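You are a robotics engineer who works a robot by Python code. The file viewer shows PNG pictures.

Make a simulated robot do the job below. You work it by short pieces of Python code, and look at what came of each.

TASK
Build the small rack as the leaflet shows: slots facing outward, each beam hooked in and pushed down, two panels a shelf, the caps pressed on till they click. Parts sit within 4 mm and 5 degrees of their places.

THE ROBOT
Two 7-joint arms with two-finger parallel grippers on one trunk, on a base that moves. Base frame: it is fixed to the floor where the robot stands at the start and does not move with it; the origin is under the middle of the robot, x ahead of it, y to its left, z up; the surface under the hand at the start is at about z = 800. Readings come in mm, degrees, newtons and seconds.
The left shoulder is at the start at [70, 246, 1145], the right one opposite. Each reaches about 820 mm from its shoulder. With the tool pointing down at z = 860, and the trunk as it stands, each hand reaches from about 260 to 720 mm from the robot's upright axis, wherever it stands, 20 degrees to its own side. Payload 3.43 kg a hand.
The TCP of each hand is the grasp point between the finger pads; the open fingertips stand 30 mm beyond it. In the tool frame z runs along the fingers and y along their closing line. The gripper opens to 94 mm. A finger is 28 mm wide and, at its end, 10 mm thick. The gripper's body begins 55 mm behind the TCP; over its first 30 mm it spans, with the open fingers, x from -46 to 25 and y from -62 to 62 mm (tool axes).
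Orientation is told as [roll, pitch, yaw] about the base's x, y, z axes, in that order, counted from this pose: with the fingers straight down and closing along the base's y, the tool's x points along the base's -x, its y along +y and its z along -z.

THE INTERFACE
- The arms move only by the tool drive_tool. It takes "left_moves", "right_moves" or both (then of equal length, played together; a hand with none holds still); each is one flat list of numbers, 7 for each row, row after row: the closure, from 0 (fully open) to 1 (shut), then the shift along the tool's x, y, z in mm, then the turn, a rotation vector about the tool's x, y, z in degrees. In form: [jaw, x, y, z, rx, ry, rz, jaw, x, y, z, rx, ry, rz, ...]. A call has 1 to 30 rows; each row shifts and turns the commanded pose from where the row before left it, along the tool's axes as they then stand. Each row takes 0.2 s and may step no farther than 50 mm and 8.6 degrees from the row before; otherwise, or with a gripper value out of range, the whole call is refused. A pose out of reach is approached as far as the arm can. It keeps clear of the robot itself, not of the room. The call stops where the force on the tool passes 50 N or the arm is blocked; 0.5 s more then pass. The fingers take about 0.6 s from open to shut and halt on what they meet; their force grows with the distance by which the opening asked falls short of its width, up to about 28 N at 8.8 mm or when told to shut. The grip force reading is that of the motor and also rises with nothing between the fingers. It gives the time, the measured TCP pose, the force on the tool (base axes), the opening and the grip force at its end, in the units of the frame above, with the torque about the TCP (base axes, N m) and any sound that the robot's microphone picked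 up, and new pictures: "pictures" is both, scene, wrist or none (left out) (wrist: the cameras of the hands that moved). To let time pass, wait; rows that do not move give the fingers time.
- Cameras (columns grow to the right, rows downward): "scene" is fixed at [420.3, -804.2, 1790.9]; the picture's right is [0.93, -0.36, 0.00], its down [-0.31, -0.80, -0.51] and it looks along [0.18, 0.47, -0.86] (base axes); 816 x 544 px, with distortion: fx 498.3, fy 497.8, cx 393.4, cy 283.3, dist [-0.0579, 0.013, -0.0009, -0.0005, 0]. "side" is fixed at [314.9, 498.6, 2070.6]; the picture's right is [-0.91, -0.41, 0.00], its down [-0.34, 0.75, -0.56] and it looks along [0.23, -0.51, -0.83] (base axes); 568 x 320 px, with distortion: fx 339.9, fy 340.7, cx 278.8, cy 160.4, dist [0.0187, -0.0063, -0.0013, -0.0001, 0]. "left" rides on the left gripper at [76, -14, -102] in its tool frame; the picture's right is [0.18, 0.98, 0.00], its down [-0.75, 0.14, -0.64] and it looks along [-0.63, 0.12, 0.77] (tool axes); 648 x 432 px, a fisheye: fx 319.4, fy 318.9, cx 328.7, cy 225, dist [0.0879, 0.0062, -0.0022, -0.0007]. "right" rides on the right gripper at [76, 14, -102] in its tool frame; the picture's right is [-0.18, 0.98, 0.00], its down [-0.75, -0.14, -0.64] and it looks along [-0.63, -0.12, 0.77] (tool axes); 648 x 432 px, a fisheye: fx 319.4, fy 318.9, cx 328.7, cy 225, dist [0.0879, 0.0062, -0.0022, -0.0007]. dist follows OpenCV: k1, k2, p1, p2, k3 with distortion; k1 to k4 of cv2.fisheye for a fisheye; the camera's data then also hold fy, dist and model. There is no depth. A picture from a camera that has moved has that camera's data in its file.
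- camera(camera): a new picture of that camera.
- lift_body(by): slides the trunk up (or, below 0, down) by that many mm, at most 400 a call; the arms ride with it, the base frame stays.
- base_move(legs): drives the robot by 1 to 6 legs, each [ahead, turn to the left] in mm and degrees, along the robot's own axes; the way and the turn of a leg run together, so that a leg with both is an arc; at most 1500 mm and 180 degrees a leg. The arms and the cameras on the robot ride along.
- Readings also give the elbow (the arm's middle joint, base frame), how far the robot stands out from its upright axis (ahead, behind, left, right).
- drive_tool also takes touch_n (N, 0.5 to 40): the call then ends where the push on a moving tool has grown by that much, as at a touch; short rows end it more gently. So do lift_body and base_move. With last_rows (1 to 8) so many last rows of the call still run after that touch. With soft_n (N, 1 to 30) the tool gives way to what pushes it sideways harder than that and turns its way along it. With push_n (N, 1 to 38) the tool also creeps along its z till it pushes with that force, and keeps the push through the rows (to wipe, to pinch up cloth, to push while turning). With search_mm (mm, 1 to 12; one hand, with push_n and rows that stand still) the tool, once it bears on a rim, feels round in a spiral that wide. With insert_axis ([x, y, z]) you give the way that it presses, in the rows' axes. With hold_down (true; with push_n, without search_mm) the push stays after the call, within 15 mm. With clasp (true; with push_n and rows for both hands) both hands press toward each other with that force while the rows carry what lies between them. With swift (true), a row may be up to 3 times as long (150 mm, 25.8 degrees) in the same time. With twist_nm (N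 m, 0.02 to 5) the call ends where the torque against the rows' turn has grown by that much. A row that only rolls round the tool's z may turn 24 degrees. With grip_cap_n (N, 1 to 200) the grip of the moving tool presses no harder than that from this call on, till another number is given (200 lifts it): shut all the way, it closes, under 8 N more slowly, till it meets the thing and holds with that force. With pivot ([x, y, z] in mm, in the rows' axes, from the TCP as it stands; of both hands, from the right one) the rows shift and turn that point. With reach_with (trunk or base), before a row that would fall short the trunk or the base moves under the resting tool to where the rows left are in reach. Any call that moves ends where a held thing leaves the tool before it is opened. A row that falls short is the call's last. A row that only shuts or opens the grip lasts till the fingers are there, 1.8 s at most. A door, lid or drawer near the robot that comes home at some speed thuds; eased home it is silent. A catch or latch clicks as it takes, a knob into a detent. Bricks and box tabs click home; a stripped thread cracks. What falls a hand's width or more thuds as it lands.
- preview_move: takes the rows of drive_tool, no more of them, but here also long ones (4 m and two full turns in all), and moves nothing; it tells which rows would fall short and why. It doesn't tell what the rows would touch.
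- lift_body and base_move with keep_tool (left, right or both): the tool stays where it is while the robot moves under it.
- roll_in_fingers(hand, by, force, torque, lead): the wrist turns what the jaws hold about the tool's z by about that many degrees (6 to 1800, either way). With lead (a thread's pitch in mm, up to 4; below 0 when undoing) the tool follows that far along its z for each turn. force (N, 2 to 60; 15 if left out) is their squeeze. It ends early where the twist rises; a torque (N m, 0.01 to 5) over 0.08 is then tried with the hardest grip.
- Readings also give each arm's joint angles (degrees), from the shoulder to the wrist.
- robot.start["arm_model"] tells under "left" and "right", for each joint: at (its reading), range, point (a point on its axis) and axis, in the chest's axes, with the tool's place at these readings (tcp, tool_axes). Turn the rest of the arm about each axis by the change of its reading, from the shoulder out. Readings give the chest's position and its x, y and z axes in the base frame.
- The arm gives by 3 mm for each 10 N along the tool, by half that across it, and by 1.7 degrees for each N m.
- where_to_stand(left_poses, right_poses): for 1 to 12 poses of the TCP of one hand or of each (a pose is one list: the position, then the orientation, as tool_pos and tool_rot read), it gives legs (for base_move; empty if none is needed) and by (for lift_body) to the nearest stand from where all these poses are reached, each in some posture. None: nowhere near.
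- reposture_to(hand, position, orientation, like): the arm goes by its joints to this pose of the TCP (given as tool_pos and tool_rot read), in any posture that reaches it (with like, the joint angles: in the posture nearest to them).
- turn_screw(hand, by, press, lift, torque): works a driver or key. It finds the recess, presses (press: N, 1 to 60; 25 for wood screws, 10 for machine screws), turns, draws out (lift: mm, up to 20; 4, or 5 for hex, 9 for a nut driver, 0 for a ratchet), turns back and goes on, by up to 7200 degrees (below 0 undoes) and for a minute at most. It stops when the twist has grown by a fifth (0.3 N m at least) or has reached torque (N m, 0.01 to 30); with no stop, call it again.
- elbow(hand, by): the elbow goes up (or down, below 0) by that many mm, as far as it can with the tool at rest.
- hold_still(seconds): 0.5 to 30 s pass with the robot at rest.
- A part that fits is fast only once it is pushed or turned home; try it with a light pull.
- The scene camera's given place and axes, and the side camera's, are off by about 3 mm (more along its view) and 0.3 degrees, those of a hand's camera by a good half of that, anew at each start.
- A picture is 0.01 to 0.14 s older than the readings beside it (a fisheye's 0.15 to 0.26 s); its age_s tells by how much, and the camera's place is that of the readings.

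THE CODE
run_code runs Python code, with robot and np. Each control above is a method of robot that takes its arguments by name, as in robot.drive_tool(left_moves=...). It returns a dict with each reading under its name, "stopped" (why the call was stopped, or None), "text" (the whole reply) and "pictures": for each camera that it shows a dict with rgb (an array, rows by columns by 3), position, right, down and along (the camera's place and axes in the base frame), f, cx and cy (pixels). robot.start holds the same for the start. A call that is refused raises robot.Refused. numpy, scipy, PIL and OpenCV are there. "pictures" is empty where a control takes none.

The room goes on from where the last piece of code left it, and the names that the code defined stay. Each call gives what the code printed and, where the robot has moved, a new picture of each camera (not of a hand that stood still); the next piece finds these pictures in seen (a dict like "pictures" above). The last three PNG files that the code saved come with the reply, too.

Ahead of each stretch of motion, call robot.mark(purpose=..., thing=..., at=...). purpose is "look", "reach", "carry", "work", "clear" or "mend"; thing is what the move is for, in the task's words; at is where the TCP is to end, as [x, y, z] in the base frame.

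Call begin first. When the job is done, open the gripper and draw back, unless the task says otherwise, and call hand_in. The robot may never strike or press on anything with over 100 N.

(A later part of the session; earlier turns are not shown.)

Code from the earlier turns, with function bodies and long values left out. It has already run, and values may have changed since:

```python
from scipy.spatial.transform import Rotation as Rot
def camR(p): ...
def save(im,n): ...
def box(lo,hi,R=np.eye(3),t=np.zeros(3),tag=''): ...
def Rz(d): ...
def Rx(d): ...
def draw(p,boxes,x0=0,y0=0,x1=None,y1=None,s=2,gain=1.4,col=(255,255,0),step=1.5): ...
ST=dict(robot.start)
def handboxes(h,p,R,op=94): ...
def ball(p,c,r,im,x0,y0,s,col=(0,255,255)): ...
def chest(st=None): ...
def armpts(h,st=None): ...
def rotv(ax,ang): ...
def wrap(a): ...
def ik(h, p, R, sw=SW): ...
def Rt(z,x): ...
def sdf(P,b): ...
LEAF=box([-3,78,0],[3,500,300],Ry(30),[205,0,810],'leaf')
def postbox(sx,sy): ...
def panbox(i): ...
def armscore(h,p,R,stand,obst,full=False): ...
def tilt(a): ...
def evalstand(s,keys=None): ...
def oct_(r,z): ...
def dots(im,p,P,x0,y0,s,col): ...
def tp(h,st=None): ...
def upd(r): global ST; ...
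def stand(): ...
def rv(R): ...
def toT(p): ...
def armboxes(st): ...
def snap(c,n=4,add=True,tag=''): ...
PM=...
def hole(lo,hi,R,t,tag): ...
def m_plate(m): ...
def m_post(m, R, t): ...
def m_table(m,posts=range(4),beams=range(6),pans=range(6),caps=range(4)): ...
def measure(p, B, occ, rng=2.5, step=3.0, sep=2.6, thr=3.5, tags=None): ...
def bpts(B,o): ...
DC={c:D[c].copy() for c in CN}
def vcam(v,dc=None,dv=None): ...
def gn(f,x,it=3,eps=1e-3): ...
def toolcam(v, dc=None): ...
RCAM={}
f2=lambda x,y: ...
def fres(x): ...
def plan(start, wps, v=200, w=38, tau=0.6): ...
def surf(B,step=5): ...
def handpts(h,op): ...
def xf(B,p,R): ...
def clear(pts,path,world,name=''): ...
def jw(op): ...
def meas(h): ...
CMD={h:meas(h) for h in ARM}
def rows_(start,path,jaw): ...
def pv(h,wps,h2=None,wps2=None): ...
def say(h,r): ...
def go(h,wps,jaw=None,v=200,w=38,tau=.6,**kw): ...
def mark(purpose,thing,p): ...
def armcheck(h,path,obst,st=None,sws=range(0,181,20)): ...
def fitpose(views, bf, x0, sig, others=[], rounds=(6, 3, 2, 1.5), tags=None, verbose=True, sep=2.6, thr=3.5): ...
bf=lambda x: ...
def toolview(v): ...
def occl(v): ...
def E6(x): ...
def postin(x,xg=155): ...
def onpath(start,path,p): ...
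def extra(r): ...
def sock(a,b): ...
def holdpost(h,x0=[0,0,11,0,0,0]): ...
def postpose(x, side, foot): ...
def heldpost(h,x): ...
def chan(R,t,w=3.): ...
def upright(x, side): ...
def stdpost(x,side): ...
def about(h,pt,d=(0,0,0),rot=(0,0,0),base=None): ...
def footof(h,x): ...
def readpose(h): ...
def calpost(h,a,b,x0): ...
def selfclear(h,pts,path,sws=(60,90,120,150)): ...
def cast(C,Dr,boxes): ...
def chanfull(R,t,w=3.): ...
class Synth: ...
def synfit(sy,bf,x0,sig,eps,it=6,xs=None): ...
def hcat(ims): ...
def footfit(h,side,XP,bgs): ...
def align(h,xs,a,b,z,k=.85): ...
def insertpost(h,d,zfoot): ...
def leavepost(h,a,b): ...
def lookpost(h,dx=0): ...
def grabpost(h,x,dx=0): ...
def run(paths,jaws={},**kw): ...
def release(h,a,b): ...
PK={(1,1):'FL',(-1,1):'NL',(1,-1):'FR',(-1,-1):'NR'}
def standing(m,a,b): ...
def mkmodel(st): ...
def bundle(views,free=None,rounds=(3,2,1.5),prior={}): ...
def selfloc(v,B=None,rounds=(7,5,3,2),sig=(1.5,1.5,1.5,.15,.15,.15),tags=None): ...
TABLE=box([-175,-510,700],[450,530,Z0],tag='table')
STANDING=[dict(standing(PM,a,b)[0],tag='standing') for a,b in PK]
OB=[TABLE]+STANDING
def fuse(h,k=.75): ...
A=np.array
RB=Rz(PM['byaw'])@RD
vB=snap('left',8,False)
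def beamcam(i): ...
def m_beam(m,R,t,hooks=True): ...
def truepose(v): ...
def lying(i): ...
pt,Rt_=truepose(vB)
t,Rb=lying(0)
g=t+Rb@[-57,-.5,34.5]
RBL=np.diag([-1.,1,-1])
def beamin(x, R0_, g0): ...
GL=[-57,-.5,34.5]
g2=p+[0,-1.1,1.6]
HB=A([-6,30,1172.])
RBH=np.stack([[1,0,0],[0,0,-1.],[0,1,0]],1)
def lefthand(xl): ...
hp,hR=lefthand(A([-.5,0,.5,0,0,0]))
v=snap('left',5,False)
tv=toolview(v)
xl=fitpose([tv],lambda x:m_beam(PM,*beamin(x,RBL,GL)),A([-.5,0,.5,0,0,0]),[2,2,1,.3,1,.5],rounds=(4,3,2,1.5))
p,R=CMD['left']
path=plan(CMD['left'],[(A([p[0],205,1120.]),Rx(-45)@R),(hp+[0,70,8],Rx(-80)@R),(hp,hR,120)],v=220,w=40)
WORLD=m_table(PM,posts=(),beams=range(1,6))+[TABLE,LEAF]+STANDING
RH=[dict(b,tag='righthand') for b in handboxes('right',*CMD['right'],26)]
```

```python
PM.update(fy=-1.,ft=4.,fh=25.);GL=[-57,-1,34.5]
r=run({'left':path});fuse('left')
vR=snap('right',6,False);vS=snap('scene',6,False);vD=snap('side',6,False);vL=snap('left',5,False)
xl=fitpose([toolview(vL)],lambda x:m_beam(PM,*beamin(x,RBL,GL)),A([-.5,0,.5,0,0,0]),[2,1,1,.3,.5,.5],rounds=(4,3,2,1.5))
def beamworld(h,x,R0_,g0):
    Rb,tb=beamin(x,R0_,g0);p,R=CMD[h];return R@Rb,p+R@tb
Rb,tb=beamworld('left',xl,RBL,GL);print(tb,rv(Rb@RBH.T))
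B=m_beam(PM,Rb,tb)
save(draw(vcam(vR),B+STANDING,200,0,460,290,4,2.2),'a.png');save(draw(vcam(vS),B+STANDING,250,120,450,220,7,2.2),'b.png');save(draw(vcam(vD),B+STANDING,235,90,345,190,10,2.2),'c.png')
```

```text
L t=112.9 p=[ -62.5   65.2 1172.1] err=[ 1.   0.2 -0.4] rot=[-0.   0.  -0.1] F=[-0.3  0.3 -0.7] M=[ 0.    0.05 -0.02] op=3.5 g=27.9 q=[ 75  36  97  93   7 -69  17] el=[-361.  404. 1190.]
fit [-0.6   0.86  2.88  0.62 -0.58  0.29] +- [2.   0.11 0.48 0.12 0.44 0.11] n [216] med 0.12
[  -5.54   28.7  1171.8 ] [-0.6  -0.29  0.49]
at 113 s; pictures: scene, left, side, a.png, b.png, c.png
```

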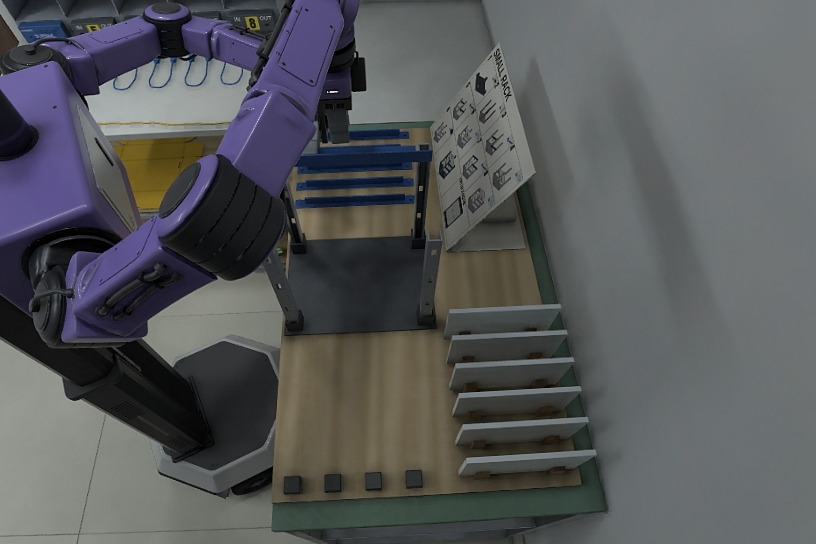

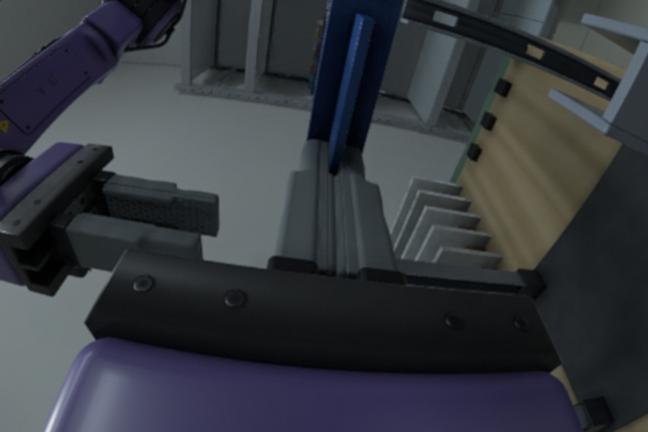

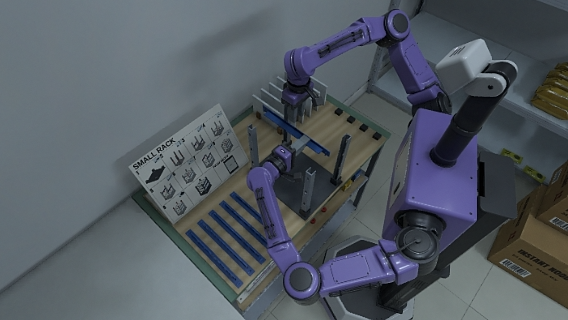

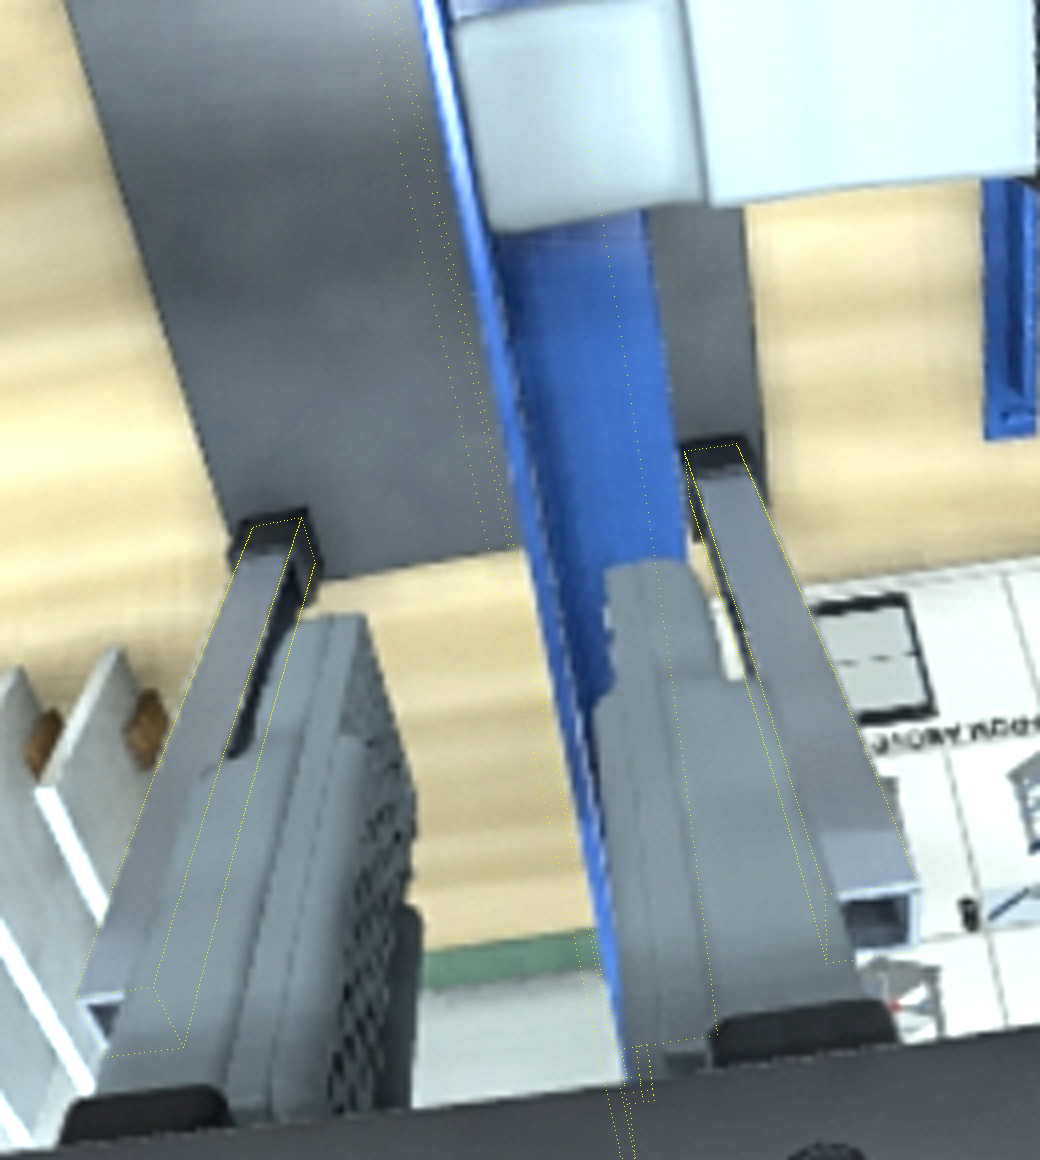

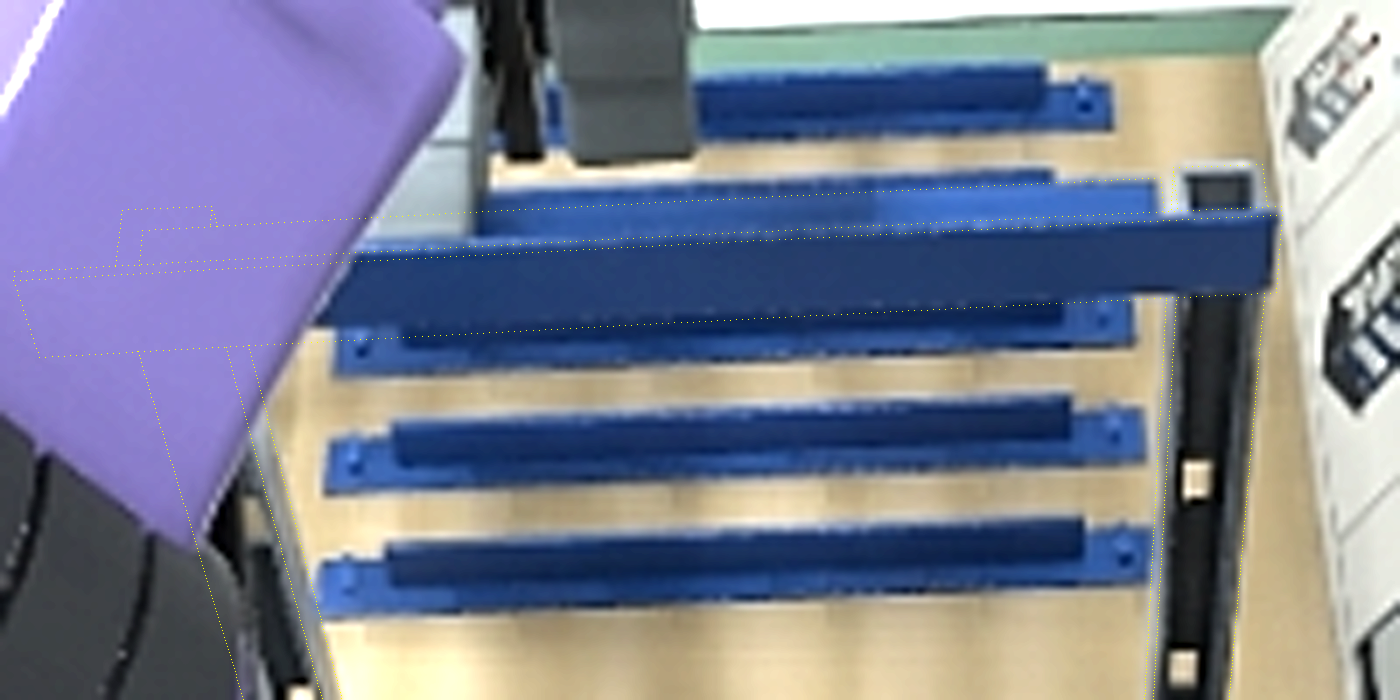

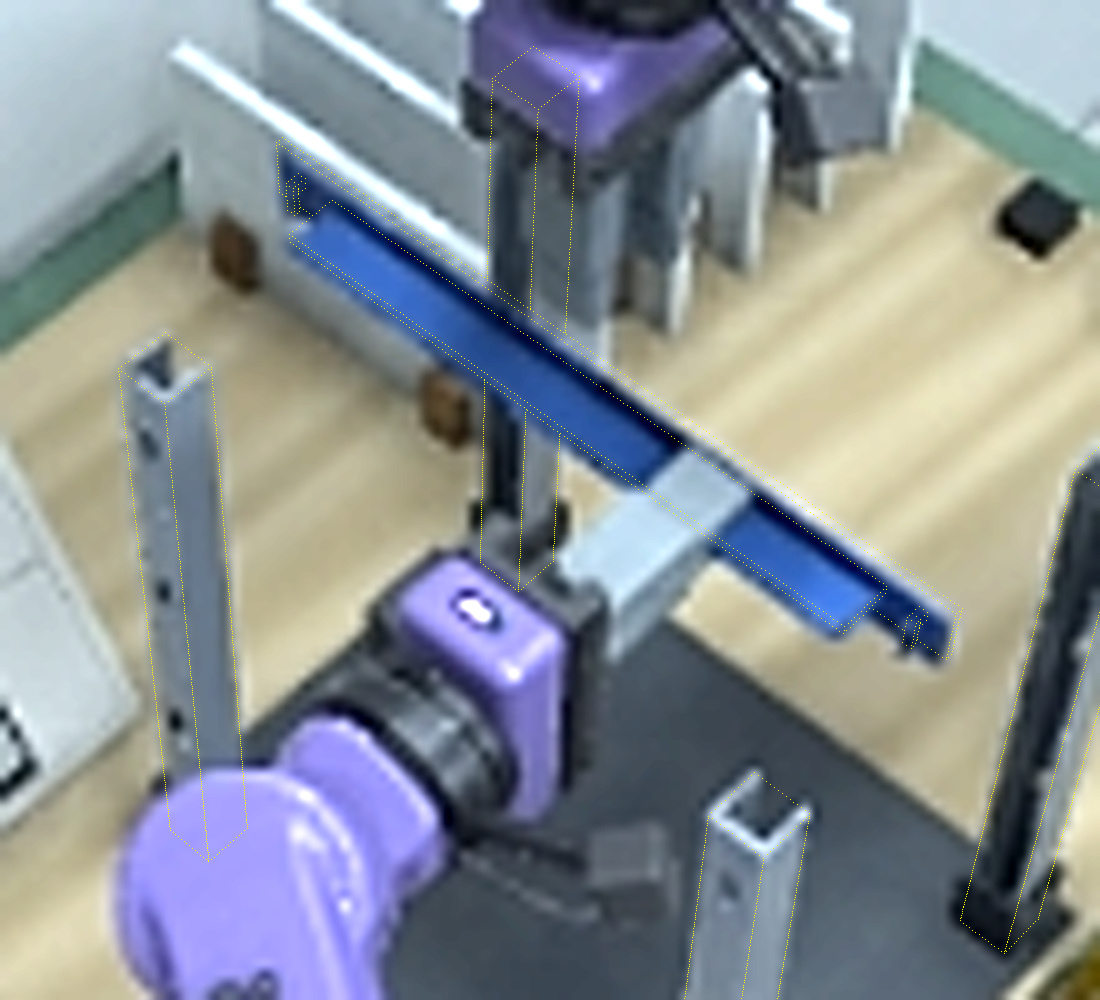

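```python
RACK=dict(beams=[],panels=[],caps=[],lying=list(range(1,6)),pans=list(range(6)),capsl=list(range(4)))
def world(skip=True):
    B=m_table(PM,(),RACK['lying'],RACK['pans'],RACK['capsl'])
    B=[dict(b,skip=True) if b['tag'] in('mouth','hook','stem') else b for b in B]
    for a,b in PK: B+=[dict(x,tag='standing' if x['tag']=='post' else 'slot') for x in standing(PM,a,b)]
    for x in RACK['beams']+RACK['panels']+RACK['caps']: B+=x
    return B
def locate(h,held=[],n=5,rounds=(5,3,2,1.5),show=False):
    v=snap(h,n,False);p,R=readpose(h);s=-1 if h=='left' else 1
    v['p']['position']=p+R@[76,14*s,-102];v['p']['right'],v['p']['down'],v['p']['along']=(R@RCAM[h]).T
    v['occ']=[dict(b,lo=b['lo']-1,hi=b['hi']+1) for b in held]
    x,sg=selfloc(v,world(),rounds,sig=(.7,.7,.7,.1,.1,.1));v['occ']=[]
    pt,Rtrue=truepose(v);print('locate',h,pt,'vs read',pt-p,rv(Rtrue@R.T),'sg',sg[:3]);v['true']=(pt,Rtrue)
    return v
def beamat(x,Rb,tb): return E6(x)@Rb,tb+x[:3]
def fitbeam(views,Rb,tb,sig=(1.5,1.5,1.5,.5,.4,.4),rounds=(4,3,2,1.5)):
    x=fitpose(views,lambda x:m_beam(PM,*beamat(x,Rb,tb)),np.zeros(6),sig,world(),rounds=rounds,tags=('web','ledge'))
    return beamat(x,Rb,tb)
XL0=A([-.5,0,.5,0,0,0]);Rb,tb=beamworld('left',XL0,RBL,GL);print(tb,rv(Rb@RBH.T))
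vR=locate('right',m_beam(PM,Rb,tb));vL=locate('left',m_beam(PM,Rb,tb))
for vs in([vR],[vS,vD],[vR,vS,vD],[vR,vS,vD,vL]):
    R2,t2=fitbeam(vs,Rb,tb);print('  ->',t2,rv(R2@RBH.T))
Rb,tb=R2,t2;B=m_beam(PM,Rb,tb)
save(draw(vcam(vR),B+world(),200,0,460,290,4,2.2),'a.png');save(draw(vcam(vS),B+STANDING,250,120,450,220,7,2.2),'b.png');save(draw(vcam(vL),B+world(),s=2.2,gain=2.5),'c.png')
```

```text
[  -5.99   30.51 1172.  ] [ 0.02 -0.   -0.08]
locate right [  -5.1    31.26 1261.36] vs read [ 0.46 -0.41  0.1 ] [-0.03  0.01 -0.02] sg [0.38 0.37 0.28]
locate left [ -62.92   65.67 1172.22] vs read [ 0.5  -0.13 -0.96] [ 0.32  0.28 -0.09] sg [0.19 0.2  0.22]
fit [ 0.    3.26 -0.51 -0.13 -0.05  0.02] +- [1.5  0.1  1.07 0.47 0.4  0.13] n [110] med 0.05
  -> [  -5.99   33.77 1171.49] [-0.12 -0.05 -0.07]
fit [-0.62  0.63 -0.74 -0.08 -0.09 -0.15] +- [0.32 0.59 0.65 0.49 0.27 0.24] n [62, 4] med 0.07
  -> [  -6.61   31.15 1171.26] [-0.06 -0.09 -0.24]
fit [-0.62  0.63 -0.74 -0.08 -0.09 -0.15] +- [0.32 0.59 0.65 0.49 0.27 0.24] n [0, 62, 4] med 0.07
  -> [  -6.61   31.15 1171.26] [-0.06 -0.09 -0.24]
fit [-0.4  -0.84 -1.26 -0.41 -0.12  0.95] +- [0.3  0.25 0.14 0.13 0.08 0.14] n [1, 46, 5, 224] med 0.11
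  -> [  -6.39   29.68 1170.74] [-0.39 -0.12  0.87]
at 113 s; pictures: a.png, b.png, c.png
```

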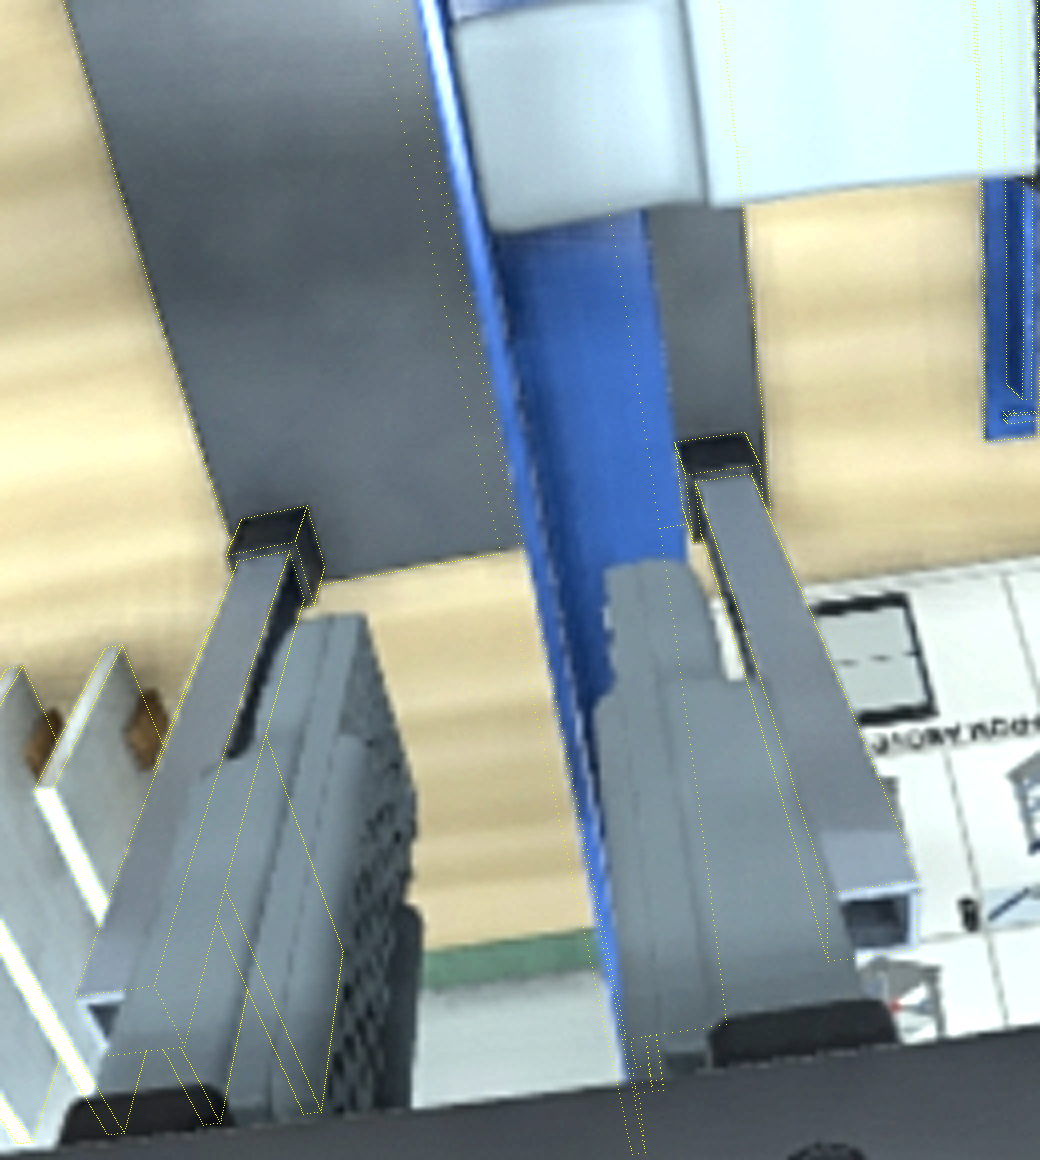

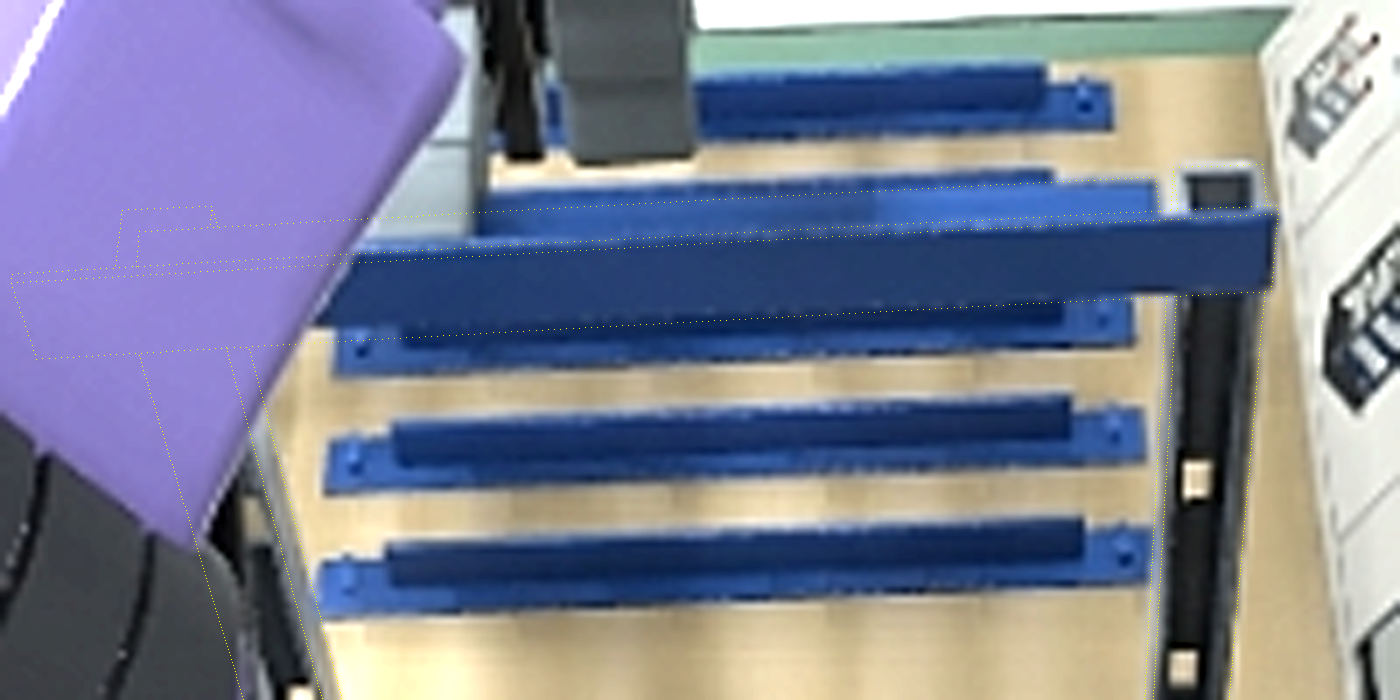

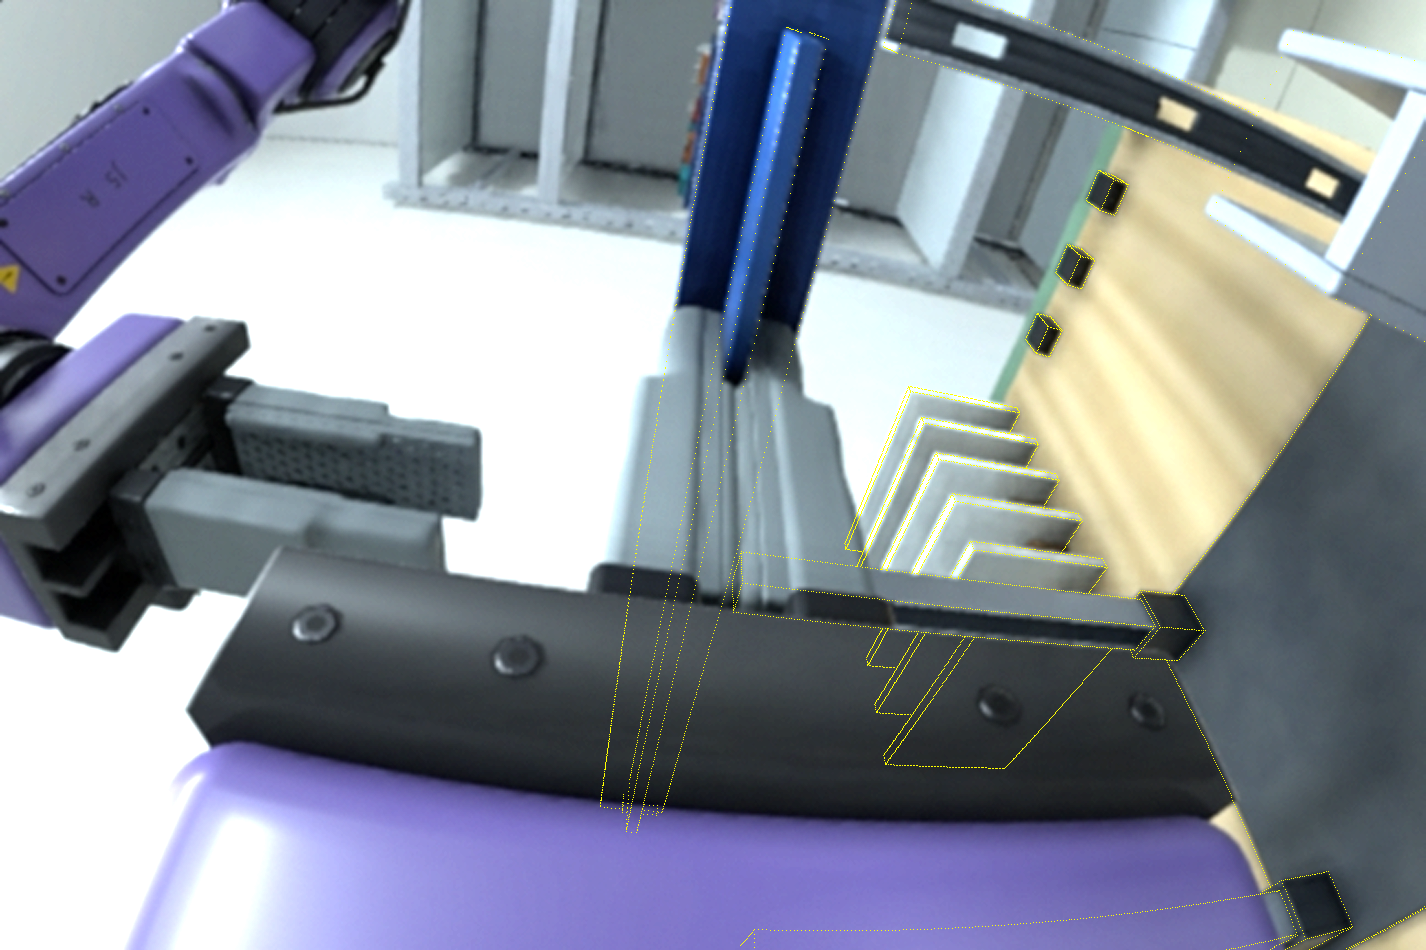

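```python
def tips(h,pose_,op):
    return [box([-14,a,3],[14,a+10,29.7],pose_[1],pose_[0],'tip') for a in(-op/2-11.1,op/2+1.1)]
TL=tips('left',vL['true'],3.5);TRr=tips('right',vR['true'],26.6)
Bk=m_beam(PM,RBH,A([-6.4,31,1171]))
save(draw(vcam(vR),TL+TRr+Bk,240,0,440,220,5,2,step=.7),'a.png');save(draw(vcam(vL),TRr+TL+Bk,120,100,400,280,5,2.2,step=.7),'b.png');save(draw(vcam(vD),TL+TRr+Bk,255,95,345,165,14,2,step=1),'c.png')
print(vR['dv'],vL['dv'],DC)
```

```text
[-0.24  0.47  0.26  0.   -0.04  0.  ] [-0.08  0.5   0.53  0.03  0.43 -0.  ] {'scene': array([ 2.47, -1.85, -1.41, -0.01,  0.15,  0.27]), 'side': array([ 0.5 ,  1.76,  0.71,  0.16,  0.3 , -0.15]), 'left': array([0.18, 0.28, 4.2 , 0.05, 0.06, 0.12]), 'right': array([ 1.38, -0.23, -1.96,  0.02, -0.08,  0.05])}
at 113 s; pictures: a.png, b.png, c.png
```

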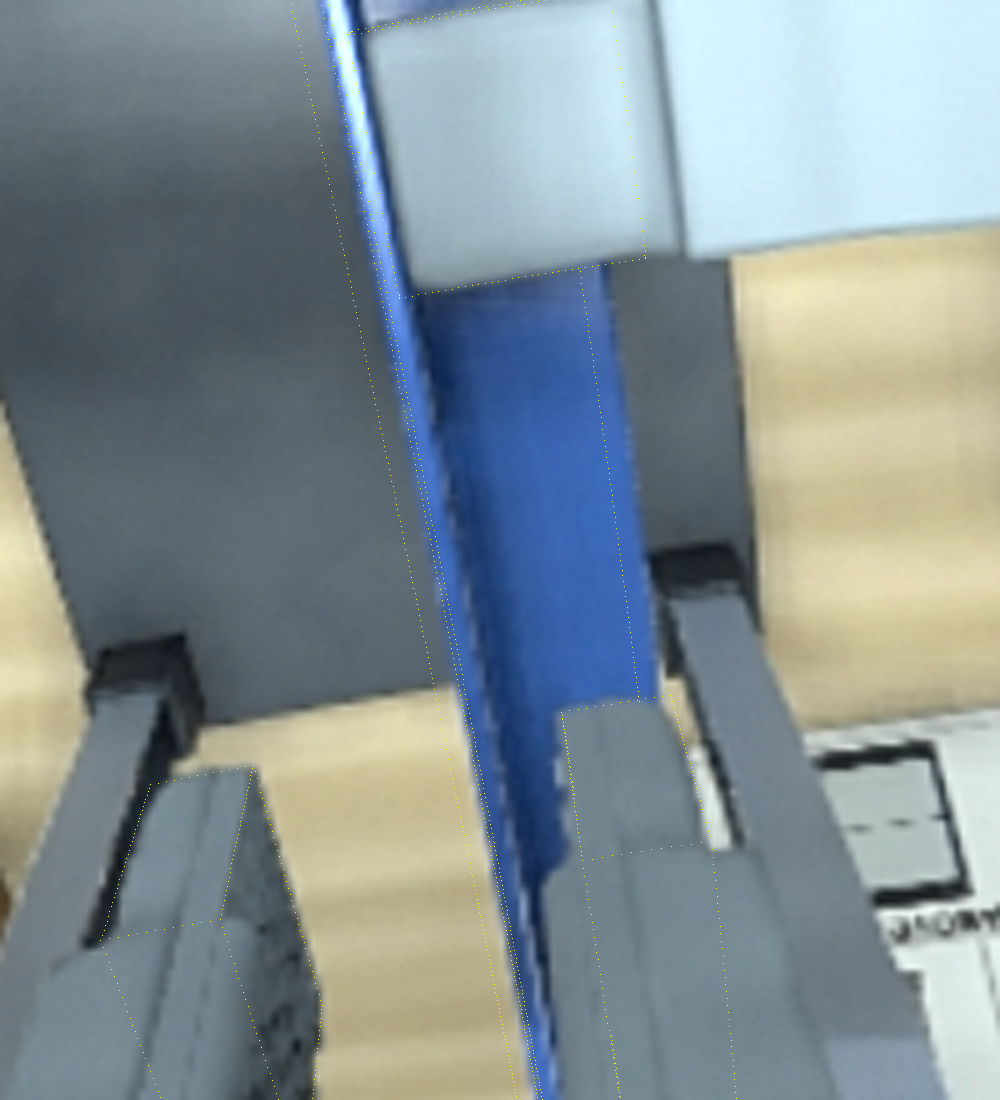

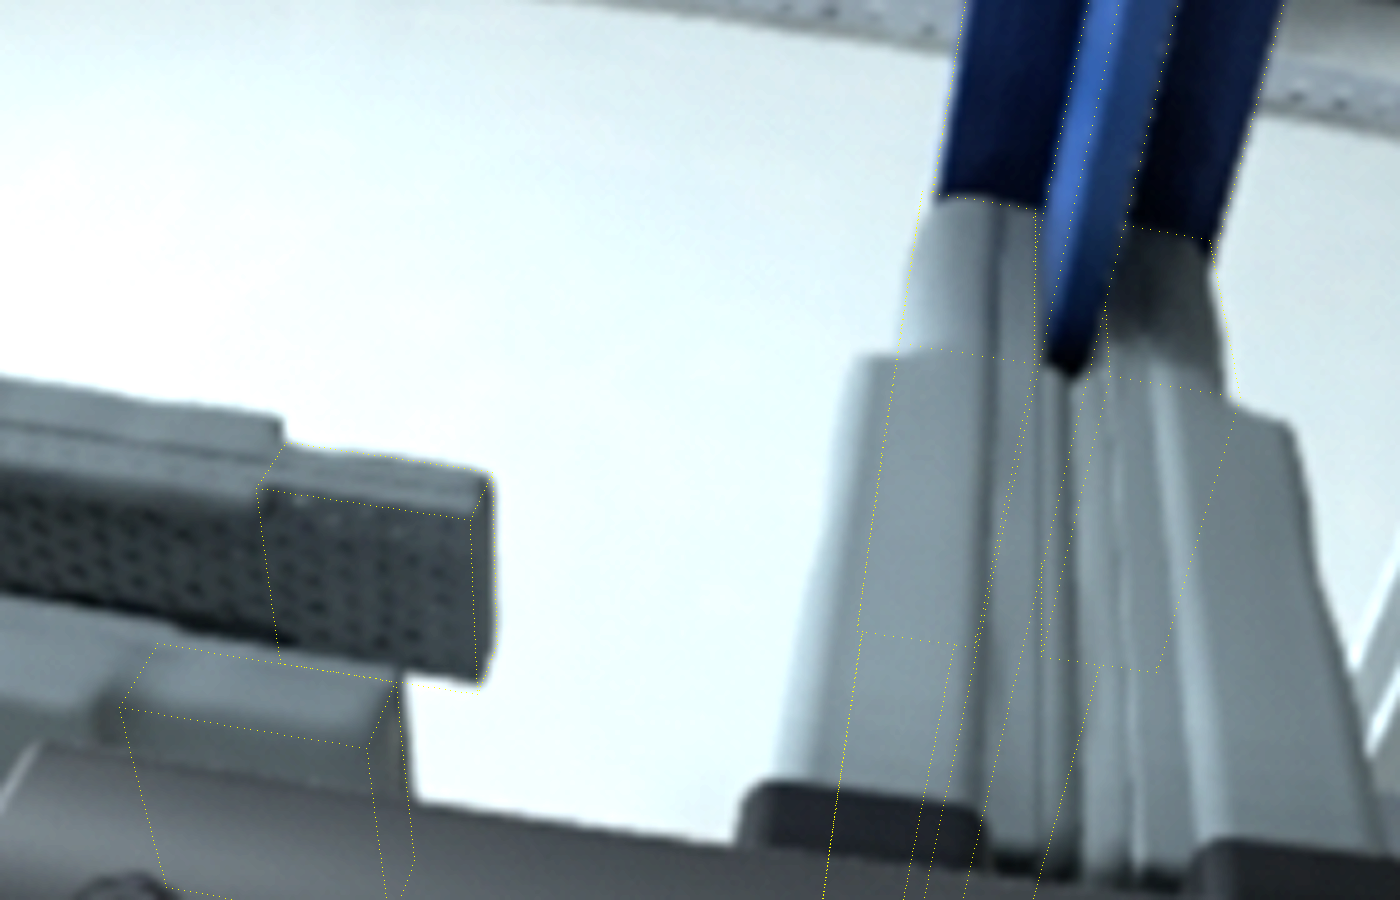

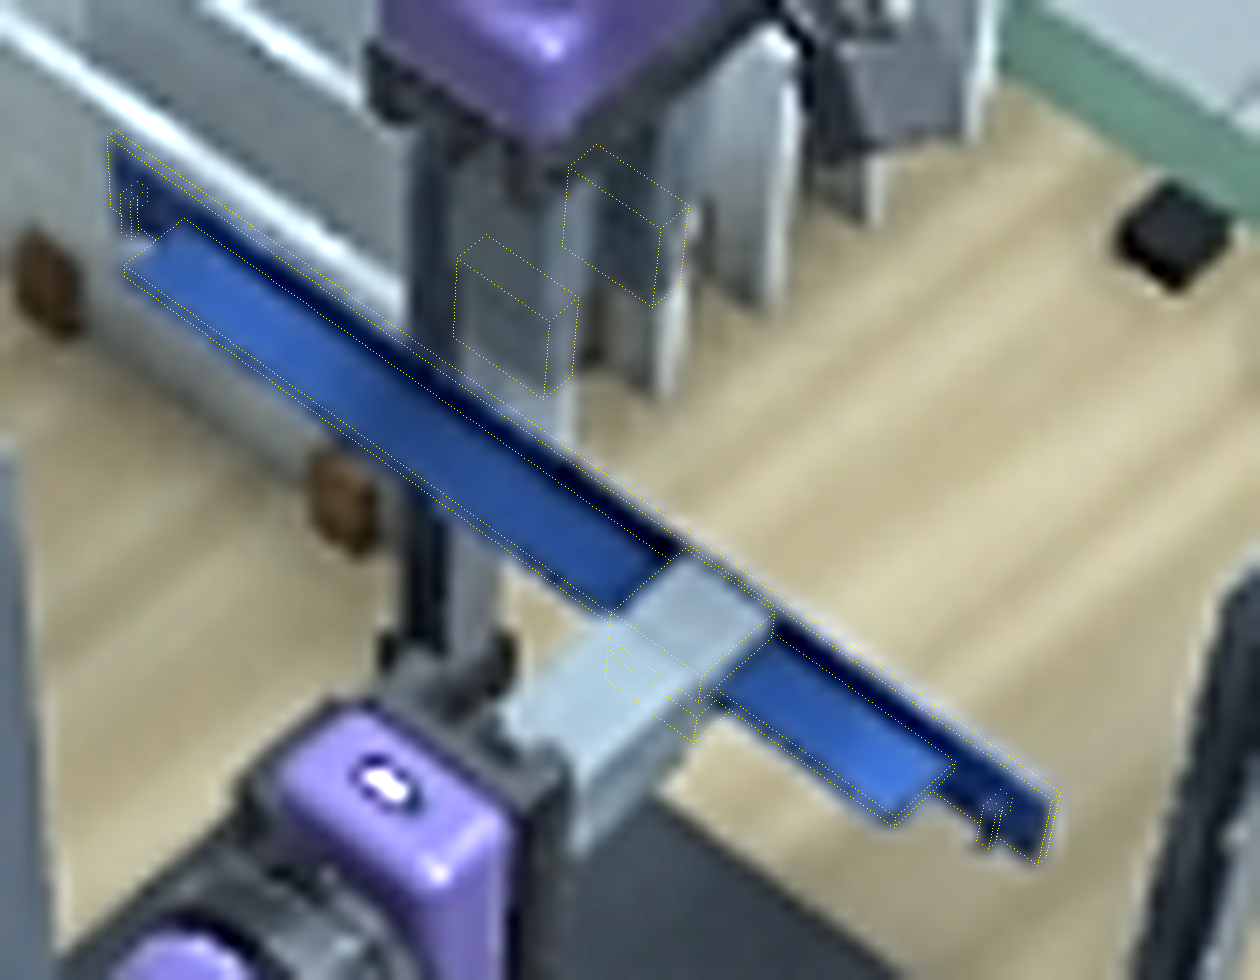

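```python
GR=[0,-35.2,1.5];RBR=np.stack([[-1,0,0],[0,0,1.],[0,1,0]],1)
pr,Rr=vR['true'];CMD['right']=(pr,Rr)
Rb=Rz(-.1)@RBH;tb=A([-6.5,33.8,1171.2])
tgt=(tb+Rb@GR,Rb@RBR.T)
mark('reach','beam',tgt[0])
r=go('right',[(tgt[0]+[0,0,22],tgt[1],100),(tgt[0],tgt[1],50)],jaw=jw(20),tau=.3)
def webinhand(x0=np.zeros(6),show='a.png'):
    v=snap('right',5,False);tv=toolview(v);tv['occ']=[box([35,-3,15],[80,60,40])] if ST['left_opening']<10 else []
    bf=lambda x:m_beam(PM,*beamin(x,RBR,GR))
    x=fitpose([tv],bf,x0,[.1,2,1.5,.3,.3,.5],rounds=(5,3,2,1.5),tags=('web','ledge'))
    if show: save(draw(vcam(tv),bf(x),220,0,440,290,4,2.2),show)
    return x
xr=webinhand()
vL=snap('left',5,False);tvL=toolview(vL)
Rbl,tbl=beamin(XL0,RBL,GL);Rbr,tbr=beamin(A([0,xr[1],0,0,0,0]),RBR,GR);Rrel=Rbl@Rbr.T
save(draw(vcam(tvL),m_beam(PM,Rbl,tbl)+tips('right',(tbl-Rrel@tbr,Rrel),ST['right_opening']),180,100,400,290,6,2.2,step=.7),'b.png')
```

```text
R t=114.6 p=[  -7.8   35.1 1204.9] err=[-1.3 -0.2 -1.5] rot=[-0.  -0.3  0.1] F=[ 0.2 -0.5  0.2] M=[-0.    0.03  0.  ] op=20.5 g=0.0 q=[132  27  62  96 -24 -99 112] el=[ -82. -290. 1418.]
fit [-0.   -1.17 -0.13 -0.06  0.03 -0.5 ] +- [0.1  0.18 0.63 0.28 0.3  0.22] n [72] med 0.12
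at 115 s; pictures: scene, right, side, a.png, b.png
```

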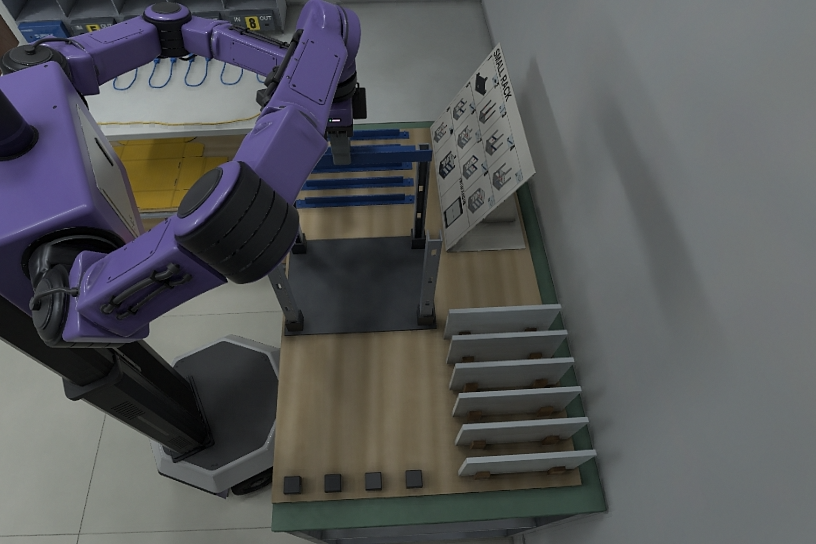

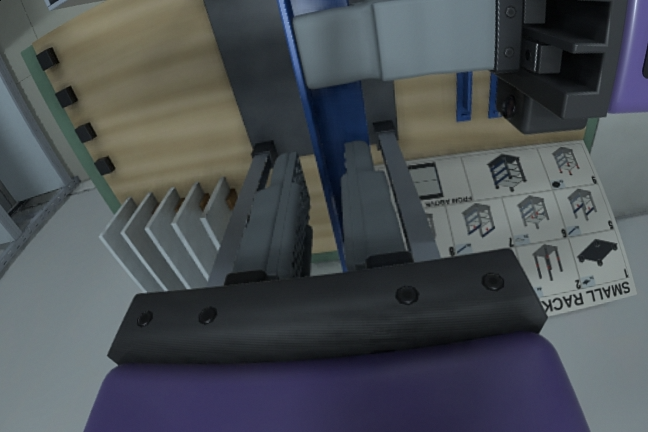

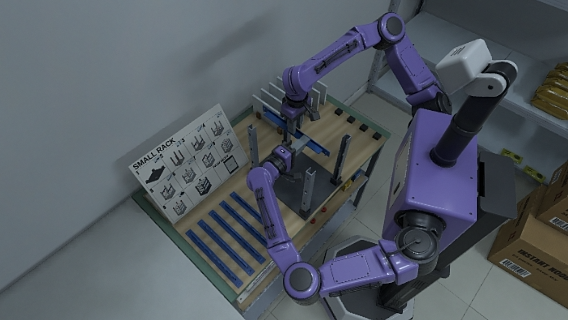

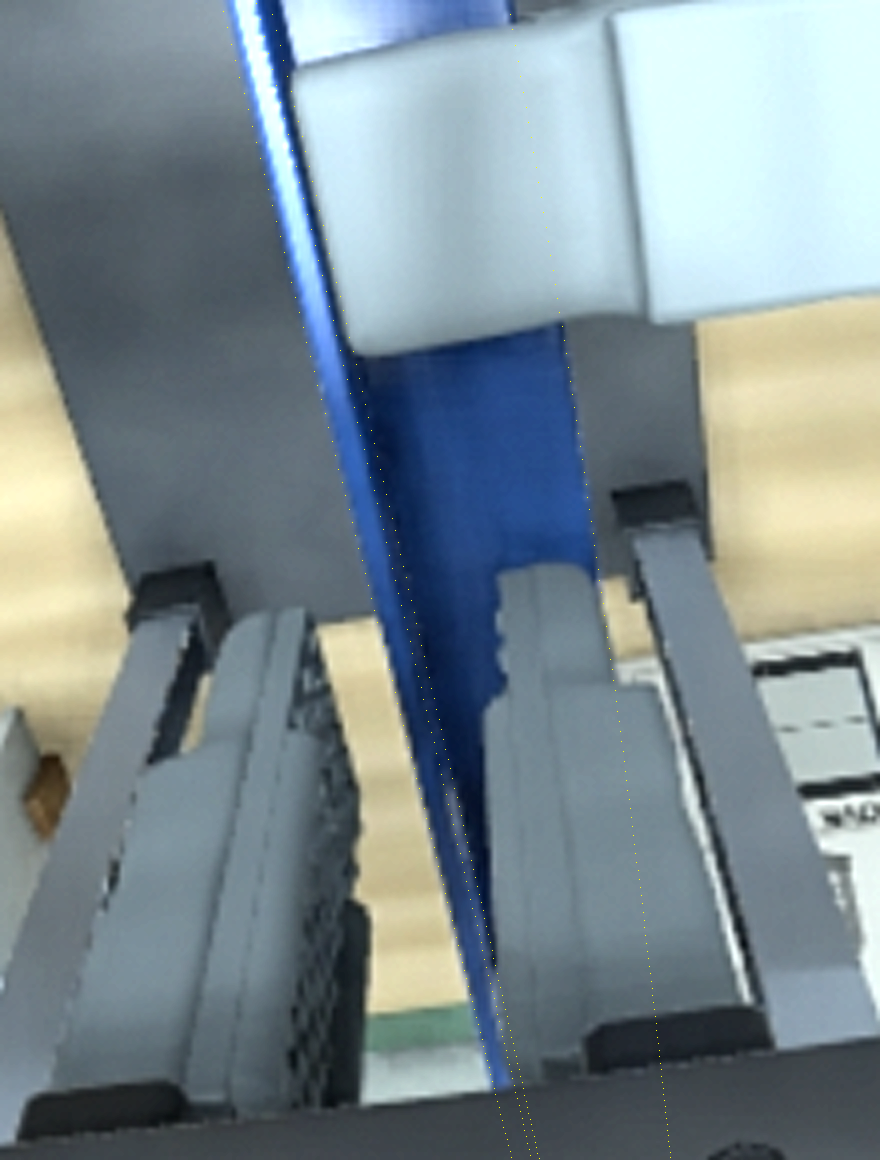

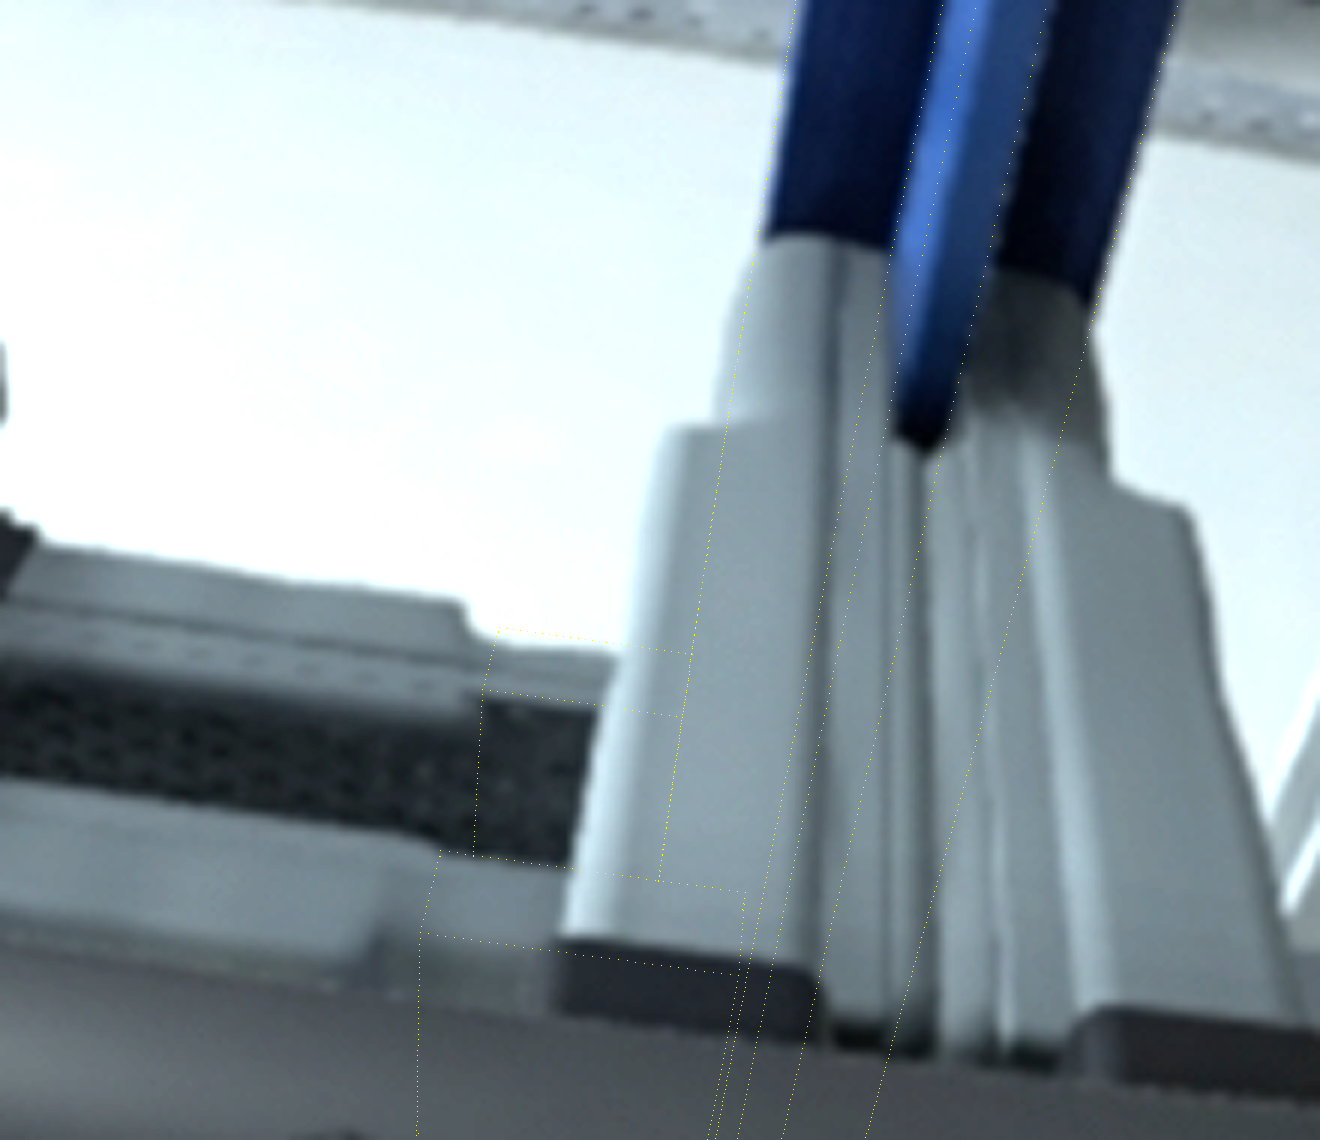

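```python
p,R=CMD['right'];t2=(p+R@[0,xr[1],.8],R@Rz(xr[5]*.5))
r=run({'right':[t2,t2]},{'right':[jw(20),1.]});say('left',r)
mark('carry','beam',[0,-113,935])
r=run({'left':[CMD['left']]},{'left':jw(22)});say('right',r)
xr=webinhand()
vR=locate('right',m_beam(PM,*beamworld('right',xr,RBR,GR)));CMD['right']=vR['true']
vS=snap('scene',6,False);vD=snap('side',6,False)
Rb,tb=beamworld('right',xr,RBR,GR);print(tb,rv(Rb@RBH.T))
R2,t2=fitbeam([vS,vD],Rb,tb);print(t2,rv(R2@RBH.T))
B=m_beam(PM,R2,t2);save(draw(vcam(vS),B+STANDING,250,120,450,220,7,2.2),'b.png');save(draw(vcam(vD),B,255,95,345,165,14,2,step=1),'c.png')
```

```text
R t=115.2 p=[  -7.3   35.4 1206. ] err=[-0.8  1.3  0.4] rot=[-0.    0.2   0.25] F=[ 0.5 -0.8 -0.1] M=[-0.01 -0.09 -0.03] op=2.5 g=28.0 q=[ 131   28   64   96  -24 -100  112] el=[ -79. -293. 1418.]
L t=115.2 p=[ -62.5   65.6 1172. ] err=[ 0.9 -0.  -1. ] rot=[-0.02  0.1   0.08] F=[-0.7  0.1 -1.2] M=[-0.02  0.14  0.06] op=3.5 g=27.7 q=[ 74  36  97  93   7 -69  17] el=[-362.  407. 1189.]
L t=116.0 p=[ -62.2   65.6 1172.4] err=[ 1.2 -0.  -0.6] rot=[-0.02  0.1   0.18] F=[-0.8  0.7 -0.1] M=[ 0.01 -0.02 -0.01] op=22.5 g=0.1 q=[ 74  36  97  93   7 -69  17] el=[-361.  400. 1191.]
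   >> left_mean force: [-0.42, 1.3, -1.18]
   >> right_mean force: [0.44, -1.15, 0.53]
R t=116.0 p=[  -7.6   35.7 1205.6] err=[-1.1  1.6  0. ] rot=[-0.    0.2   0.35] F=[-0.2 -0.4  0.2] M=[-0.04 -0.03  0.01] op=2.5 g=28.0 q=[ 131   28   64   96  -24 -100  112] el=[ -80. -294. 1418.]
fit [ 0.    0.33 -0.72 -0.03  0.1  -1.  ] +- [0.1  0.18 0.57 0.28 0.29 0.13] n [97] med 0.19
locate right [  -6.5    34.99 1205.04] vs read [ 1.16 -0.8  -0.31] [-0.16  0.03 -0.05] sg [0.26 0.29 0.21]
[  -6.69   33.69 1170.57] [-0.22  0.38  1.44]
fit [ 0.09 -0.6  -1.49 -0.08  0.04 -0.45] +- [0.34 0.66 0.75 0.49 0.31 0.27] n [49, 4] med 0.08
[  -6.6    33.09 1169.08] [-0.3   0.42  0.99]
at 116 s; pictures: scene, right, left, side, a.png, b.png, c.png
```

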